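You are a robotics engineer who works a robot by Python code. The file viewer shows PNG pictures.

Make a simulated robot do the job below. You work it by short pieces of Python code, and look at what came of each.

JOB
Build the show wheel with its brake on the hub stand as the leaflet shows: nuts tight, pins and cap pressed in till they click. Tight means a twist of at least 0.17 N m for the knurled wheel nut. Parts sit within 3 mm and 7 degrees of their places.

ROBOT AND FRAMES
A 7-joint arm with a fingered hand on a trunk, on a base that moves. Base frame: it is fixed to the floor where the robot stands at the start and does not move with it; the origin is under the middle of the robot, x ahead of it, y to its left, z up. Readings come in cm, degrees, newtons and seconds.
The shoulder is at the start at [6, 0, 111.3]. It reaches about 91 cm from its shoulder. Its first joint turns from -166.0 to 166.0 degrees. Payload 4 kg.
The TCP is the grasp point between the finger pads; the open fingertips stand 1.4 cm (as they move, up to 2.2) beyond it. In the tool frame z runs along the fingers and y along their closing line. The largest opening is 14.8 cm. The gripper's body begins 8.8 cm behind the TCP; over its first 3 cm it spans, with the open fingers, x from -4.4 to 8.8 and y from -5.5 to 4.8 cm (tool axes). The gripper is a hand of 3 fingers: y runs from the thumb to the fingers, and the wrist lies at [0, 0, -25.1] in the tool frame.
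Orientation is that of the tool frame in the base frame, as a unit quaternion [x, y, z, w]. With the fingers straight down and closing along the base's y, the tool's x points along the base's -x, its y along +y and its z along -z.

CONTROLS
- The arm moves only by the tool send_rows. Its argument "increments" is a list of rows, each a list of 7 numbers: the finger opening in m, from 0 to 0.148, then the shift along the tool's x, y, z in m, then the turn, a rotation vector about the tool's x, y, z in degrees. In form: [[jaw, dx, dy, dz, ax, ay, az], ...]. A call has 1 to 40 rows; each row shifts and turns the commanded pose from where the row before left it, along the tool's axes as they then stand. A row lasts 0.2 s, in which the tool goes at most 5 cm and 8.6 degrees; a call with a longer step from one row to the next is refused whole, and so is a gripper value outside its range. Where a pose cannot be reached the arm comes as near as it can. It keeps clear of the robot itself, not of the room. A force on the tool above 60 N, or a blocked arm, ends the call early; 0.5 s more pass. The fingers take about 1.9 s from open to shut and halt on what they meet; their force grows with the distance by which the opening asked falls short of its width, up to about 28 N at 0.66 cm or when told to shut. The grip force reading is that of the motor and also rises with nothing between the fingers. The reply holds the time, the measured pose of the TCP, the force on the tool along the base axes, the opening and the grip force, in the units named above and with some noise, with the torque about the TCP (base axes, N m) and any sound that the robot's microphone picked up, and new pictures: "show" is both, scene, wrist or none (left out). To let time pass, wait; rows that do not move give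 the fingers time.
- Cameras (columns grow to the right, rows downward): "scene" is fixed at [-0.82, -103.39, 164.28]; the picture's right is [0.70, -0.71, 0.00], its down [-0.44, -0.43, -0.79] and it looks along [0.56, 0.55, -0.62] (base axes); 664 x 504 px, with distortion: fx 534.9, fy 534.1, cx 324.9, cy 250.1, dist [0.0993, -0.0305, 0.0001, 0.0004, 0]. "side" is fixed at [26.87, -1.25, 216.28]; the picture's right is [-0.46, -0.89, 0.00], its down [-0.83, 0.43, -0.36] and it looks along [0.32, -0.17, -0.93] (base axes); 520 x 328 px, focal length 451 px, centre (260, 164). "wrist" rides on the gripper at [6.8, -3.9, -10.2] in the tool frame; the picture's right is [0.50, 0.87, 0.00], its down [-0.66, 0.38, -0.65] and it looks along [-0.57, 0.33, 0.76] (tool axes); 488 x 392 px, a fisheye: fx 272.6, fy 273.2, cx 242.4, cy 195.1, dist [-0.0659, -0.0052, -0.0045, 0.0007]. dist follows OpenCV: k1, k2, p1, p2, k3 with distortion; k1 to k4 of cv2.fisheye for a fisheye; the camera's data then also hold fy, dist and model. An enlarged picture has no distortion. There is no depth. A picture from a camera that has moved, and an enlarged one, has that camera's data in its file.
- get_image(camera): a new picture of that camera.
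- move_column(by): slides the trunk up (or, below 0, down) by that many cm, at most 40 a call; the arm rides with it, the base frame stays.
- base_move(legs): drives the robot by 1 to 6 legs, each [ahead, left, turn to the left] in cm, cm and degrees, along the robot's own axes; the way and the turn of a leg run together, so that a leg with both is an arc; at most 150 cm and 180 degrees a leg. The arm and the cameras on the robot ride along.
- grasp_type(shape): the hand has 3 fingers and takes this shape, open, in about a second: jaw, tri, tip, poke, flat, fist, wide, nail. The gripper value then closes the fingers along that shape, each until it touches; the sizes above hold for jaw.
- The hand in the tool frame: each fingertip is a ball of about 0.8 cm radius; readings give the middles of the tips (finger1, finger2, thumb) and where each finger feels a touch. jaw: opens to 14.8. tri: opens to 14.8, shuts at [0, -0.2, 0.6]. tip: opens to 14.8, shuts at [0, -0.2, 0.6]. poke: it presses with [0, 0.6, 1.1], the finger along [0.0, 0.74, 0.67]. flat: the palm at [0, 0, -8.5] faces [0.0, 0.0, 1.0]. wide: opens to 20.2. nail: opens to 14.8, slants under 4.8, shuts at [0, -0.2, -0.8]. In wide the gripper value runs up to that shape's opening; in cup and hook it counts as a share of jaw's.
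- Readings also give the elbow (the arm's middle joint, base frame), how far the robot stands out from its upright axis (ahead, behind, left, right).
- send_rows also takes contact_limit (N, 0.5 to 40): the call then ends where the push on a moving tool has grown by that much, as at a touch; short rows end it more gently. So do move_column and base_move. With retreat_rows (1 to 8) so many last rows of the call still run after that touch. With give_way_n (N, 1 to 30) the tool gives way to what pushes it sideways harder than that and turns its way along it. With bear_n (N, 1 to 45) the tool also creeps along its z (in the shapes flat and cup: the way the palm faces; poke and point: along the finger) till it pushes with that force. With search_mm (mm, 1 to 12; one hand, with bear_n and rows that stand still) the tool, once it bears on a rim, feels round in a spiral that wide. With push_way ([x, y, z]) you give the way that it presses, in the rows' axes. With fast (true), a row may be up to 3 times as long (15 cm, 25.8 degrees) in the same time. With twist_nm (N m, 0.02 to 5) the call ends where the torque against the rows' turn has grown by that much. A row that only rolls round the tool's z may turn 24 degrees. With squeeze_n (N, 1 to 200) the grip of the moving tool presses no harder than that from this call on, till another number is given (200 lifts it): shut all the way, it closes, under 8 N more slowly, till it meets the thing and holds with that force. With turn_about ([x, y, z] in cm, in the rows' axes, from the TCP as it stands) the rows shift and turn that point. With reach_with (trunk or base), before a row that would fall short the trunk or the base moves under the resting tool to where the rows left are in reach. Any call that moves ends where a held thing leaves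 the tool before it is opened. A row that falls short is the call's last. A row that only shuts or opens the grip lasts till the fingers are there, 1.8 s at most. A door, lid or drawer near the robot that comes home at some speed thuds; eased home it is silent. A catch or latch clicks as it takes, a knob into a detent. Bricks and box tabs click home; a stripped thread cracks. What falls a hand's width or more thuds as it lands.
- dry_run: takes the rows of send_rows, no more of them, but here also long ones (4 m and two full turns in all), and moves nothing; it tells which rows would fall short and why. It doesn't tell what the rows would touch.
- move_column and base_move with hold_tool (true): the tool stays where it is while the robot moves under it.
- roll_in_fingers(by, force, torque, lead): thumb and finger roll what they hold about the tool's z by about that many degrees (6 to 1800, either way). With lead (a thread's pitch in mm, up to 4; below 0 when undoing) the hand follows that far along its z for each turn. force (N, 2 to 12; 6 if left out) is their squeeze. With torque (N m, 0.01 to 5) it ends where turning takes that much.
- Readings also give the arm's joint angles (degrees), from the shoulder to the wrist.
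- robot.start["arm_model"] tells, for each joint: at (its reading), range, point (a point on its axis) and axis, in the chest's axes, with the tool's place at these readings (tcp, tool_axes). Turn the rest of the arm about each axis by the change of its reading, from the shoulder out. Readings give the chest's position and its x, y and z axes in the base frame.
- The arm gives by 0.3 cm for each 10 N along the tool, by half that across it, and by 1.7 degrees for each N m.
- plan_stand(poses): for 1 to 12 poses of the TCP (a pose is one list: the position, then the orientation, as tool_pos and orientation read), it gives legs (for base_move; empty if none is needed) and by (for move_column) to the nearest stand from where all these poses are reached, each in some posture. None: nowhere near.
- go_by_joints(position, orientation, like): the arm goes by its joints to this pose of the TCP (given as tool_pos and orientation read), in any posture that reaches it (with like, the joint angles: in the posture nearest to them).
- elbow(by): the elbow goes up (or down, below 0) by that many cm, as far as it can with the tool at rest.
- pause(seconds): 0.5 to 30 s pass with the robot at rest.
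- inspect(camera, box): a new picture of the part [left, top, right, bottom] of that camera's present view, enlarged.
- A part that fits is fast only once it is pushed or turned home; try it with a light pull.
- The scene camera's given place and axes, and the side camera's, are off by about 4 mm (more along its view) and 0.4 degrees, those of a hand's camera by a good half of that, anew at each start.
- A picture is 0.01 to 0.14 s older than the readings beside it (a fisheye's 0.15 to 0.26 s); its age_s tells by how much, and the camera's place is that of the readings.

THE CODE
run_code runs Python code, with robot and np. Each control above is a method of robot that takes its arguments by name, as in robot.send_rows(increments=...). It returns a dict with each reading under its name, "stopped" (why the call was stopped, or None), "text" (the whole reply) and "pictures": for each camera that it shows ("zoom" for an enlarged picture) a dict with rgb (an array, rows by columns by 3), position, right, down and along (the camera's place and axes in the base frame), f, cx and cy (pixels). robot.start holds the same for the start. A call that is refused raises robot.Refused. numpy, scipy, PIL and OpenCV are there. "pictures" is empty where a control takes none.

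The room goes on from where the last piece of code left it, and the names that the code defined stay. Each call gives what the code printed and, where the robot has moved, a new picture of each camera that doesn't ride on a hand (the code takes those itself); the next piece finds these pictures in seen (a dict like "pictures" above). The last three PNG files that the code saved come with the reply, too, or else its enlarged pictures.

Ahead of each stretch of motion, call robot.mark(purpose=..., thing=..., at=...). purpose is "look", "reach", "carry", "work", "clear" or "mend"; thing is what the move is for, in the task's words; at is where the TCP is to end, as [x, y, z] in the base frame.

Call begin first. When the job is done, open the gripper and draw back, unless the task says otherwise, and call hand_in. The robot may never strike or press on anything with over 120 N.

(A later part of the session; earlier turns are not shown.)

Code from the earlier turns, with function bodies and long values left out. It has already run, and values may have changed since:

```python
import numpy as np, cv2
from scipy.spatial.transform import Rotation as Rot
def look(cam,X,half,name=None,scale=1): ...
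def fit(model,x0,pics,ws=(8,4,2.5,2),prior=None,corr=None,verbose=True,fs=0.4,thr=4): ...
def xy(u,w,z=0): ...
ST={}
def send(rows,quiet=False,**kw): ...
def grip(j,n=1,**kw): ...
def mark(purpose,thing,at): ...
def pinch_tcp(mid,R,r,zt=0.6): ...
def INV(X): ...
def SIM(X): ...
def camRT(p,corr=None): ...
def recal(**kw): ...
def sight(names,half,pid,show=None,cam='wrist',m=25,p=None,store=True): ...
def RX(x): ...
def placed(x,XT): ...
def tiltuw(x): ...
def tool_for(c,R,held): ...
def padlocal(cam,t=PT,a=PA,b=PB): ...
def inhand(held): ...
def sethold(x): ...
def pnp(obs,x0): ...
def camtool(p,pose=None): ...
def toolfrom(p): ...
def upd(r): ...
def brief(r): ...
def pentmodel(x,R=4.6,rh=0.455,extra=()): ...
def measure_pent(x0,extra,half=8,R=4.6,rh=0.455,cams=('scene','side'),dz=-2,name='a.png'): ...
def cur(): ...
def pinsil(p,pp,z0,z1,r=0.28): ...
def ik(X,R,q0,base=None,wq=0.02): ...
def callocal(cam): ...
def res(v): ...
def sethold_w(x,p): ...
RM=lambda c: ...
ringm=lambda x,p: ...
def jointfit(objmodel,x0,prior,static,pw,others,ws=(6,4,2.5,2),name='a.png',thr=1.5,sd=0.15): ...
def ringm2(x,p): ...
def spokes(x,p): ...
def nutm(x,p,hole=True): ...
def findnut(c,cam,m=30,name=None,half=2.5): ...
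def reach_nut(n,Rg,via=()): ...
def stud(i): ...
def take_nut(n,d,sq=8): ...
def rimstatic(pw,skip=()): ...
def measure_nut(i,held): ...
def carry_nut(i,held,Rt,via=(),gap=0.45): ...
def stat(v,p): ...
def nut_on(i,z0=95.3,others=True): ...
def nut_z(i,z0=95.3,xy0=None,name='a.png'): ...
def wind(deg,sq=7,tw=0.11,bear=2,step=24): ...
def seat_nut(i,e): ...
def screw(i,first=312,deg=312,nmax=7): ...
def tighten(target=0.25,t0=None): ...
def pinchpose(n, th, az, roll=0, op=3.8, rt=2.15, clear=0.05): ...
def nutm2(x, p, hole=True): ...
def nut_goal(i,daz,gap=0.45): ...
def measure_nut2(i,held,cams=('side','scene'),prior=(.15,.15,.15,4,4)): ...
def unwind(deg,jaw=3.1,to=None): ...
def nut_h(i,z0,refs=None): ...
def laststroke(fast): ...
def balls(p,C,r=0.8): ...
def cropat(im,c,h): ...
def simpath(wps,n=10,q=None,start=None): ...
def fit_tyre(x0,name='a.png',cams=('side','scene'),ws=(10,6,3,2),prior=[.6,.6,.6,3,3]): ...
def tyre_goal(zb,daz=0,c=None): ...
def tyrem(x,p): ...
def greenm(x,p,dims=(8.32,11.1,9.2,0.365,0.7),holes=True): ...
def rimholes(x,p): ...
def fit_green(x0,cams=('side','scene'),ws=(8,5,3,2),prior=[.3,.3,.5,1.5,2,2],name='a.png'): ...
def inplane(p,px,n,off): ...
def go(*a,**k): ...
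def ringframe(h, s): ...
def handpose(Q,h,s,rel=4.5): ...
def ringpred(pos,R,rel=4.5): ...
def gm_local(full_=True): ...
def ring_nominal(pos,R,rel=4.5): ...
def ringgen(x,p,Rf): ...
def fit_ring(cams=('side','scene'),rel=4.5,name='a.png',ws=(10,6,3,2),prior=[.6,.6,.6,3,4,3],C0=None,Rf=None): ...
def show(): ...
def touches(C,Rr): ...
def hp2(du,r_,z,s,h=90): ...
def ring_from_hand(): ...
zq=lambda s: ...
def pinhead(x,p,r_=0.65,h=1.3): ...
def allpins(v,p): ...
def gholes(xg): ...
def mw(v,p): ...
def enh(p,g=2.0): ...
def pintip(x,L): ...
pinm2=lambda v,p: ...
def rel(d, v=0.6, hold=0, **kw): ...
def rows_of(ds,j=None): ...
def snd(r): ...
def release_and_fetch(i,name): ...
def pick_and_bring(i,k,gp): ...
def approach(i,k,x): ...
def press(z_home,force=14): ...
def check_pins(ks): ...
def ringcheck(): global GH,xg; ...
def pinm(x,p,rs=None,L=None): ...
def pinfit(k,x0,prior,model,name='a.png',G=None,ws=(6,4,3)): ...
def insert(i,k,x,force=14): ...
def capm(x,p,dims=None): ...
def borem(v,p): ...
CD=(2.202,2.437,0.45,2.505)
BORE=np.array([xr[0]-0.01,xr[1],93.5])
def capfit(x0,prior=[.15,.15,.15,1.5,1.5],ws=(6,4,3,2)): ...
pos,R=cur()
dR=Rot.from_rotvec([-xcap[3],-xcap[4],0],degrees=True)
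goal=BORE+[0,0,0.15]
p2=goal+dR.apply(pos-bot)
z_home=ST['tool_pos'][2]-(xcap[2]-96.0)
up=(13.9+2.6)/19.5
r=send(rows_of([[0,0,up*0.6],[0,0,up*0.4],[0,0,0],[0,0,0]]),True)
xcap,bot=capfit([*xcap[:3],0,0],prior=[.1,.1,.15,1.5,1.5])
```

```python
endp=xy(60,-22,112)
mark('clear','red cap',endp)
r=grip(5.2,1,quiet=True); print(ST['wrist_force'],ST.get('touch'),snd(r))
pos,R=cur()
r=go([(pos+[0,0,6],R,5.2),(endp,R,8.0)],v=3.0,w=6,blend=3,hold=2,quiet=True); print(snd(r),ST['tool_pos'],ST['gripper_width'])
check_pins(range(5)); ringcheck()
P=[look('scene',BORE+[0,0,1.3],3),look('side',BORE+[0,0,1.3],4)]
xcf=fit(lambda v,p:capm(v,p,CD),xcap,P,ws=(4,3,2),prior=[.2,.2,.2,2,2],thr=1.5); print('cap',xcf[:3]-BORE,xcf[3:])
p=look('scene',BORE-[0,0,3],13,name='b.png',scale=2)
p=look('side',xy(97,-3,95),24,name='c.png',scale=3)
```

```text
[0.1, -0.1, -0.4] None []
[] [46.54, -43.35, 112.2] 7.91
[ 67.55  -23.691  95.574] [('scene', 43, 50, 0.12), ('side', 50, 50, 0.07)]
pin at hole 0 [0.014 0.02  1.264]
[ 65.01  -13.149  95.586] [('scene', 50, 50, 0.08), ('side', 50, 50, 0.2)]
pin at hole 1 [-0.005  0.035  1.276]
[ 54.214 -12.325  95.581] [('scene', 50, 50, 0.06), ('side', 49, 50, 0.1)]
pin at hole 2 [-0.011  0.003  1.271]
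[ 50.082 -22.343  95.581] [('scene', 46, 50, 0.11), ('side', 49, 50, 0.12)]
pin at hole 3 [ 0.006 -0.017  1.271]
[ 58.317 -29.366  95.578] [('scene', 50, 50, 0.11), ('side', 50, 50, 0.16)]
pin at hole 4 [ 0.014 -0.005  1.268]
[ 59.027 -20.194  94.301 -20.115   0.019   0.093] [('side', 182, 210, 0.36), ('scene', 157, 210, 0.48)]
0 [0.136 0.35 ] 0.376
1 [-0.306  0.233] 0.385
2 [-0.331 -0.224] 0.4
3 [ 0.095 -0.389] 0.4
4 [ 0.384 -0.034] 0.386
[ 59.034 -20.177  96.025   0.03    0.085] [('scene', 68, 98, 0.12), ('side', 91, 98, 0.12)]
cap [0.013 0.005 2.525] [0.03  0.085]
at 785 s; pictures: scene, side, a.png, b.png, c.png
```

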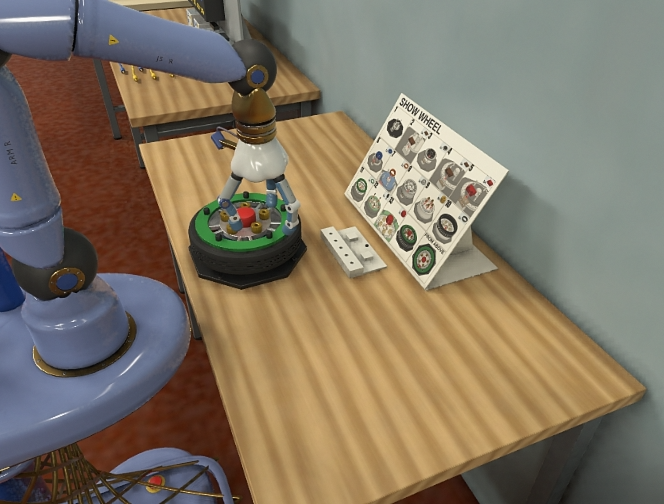

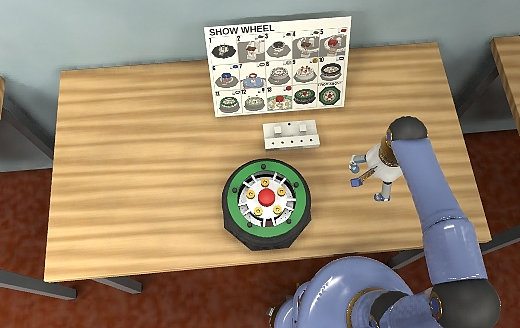

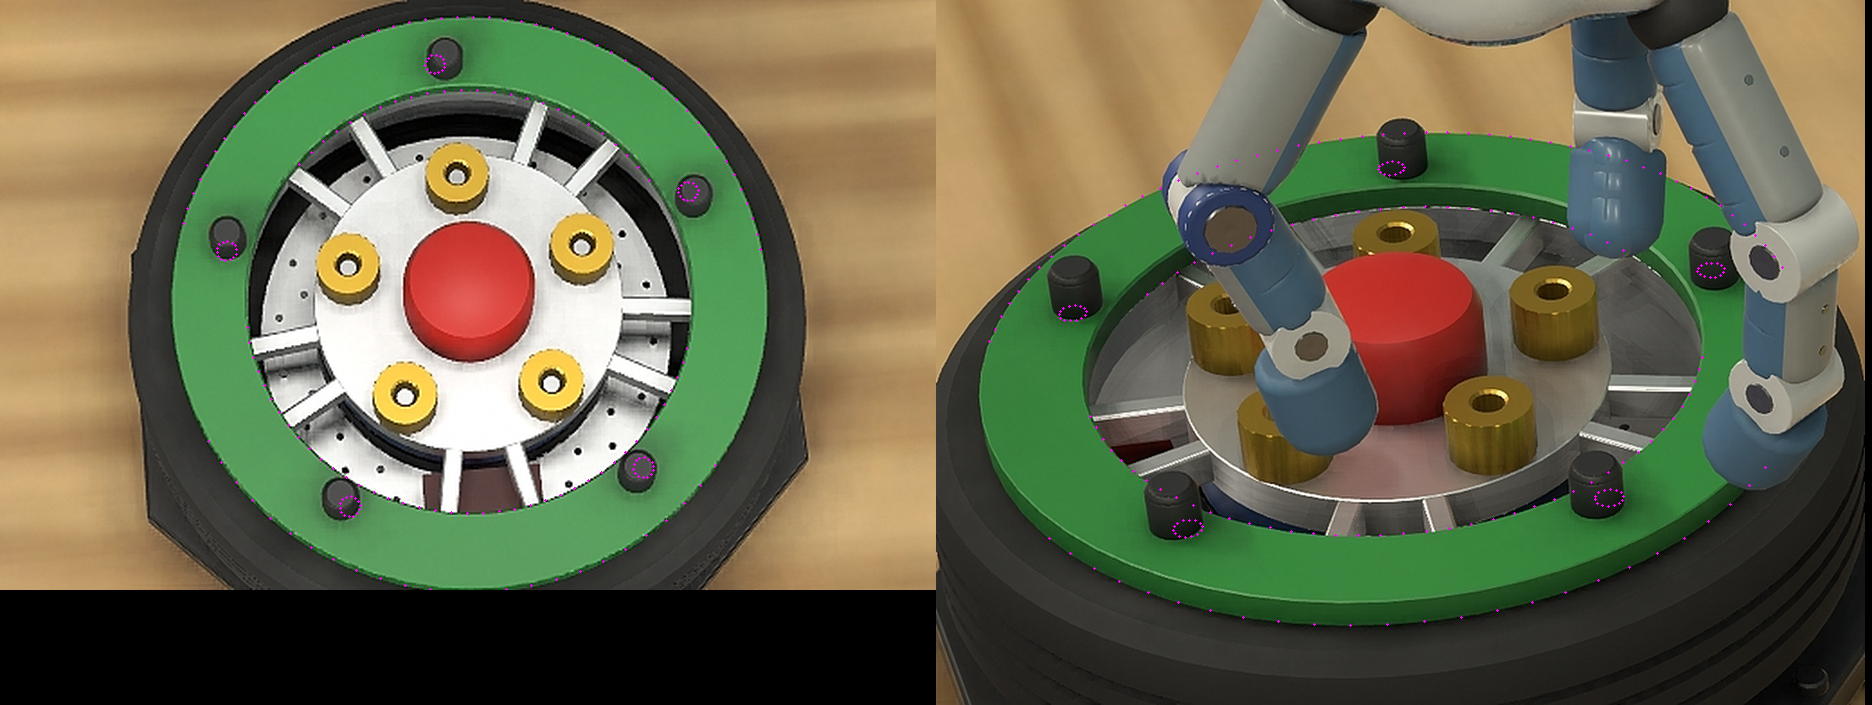

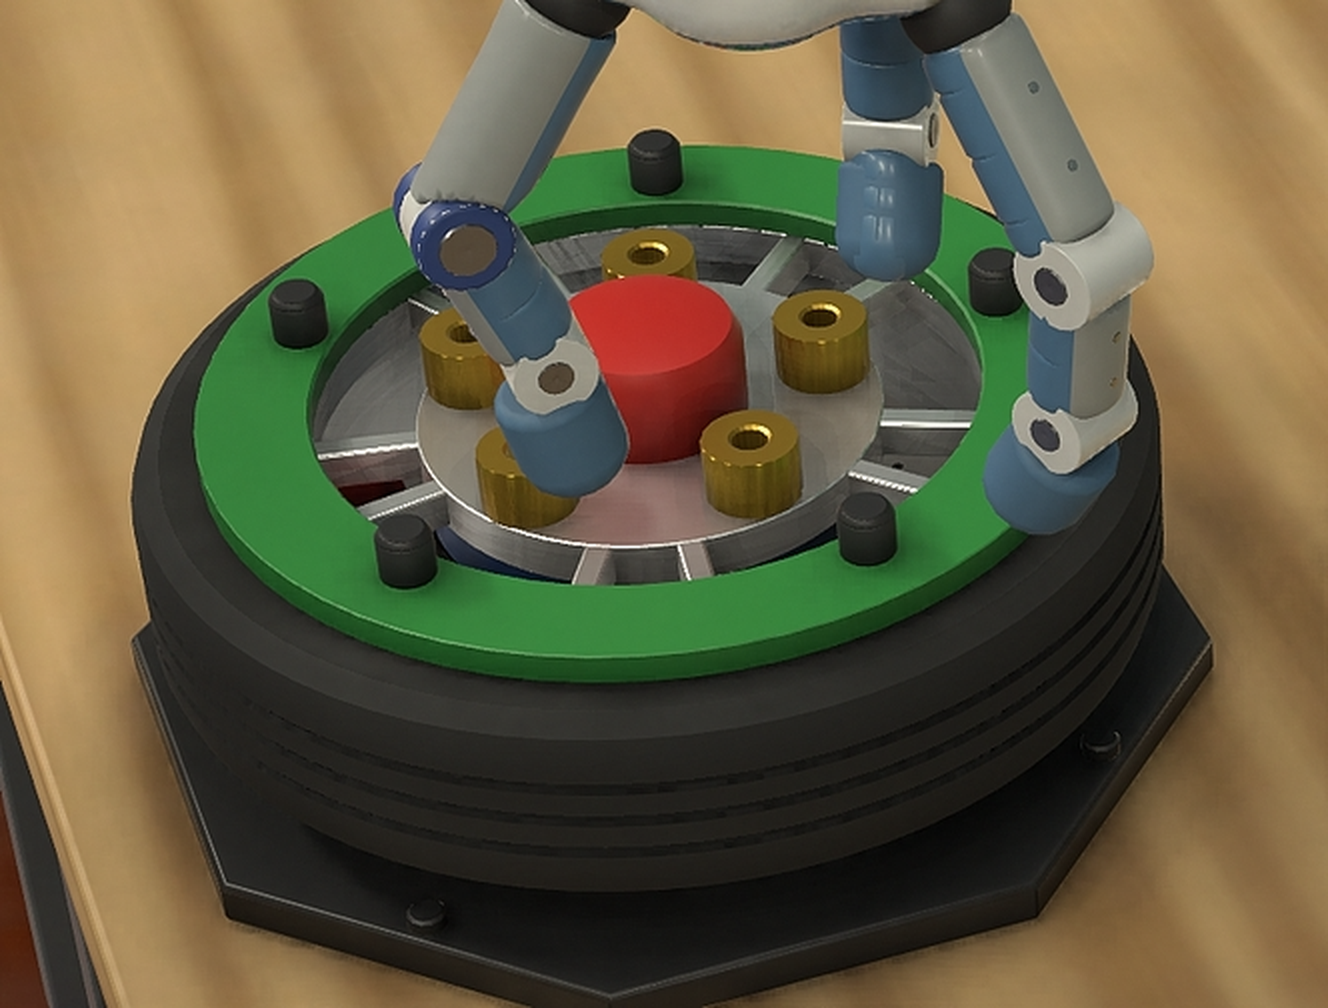

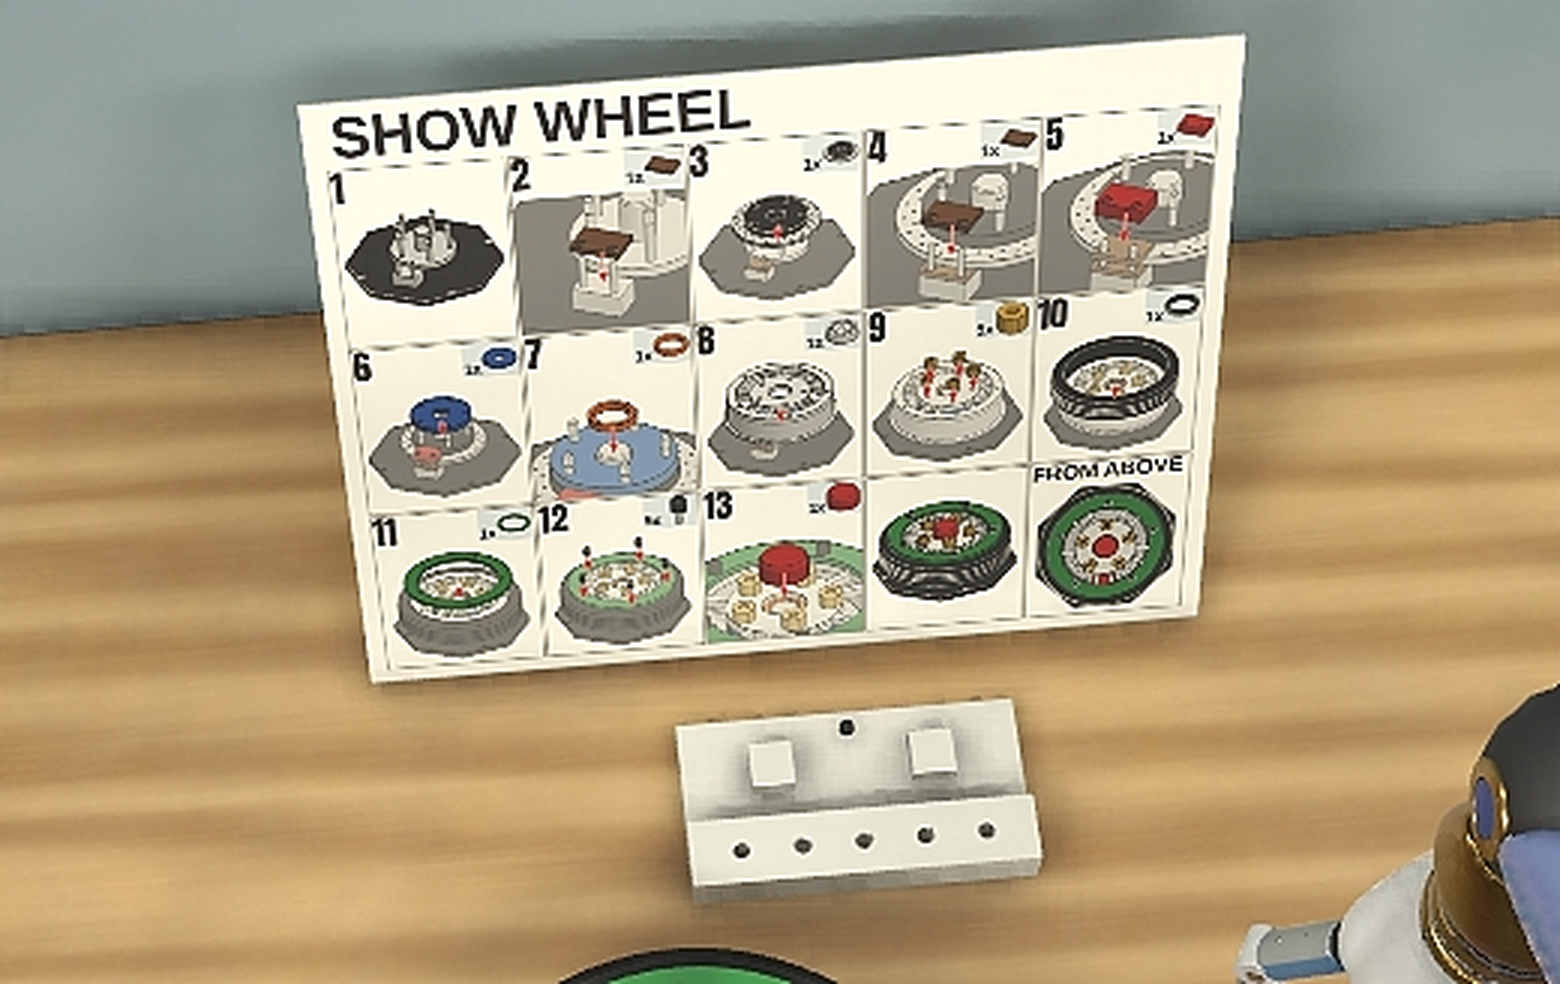

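Request:
hand_in()

```text
Handed in.
```

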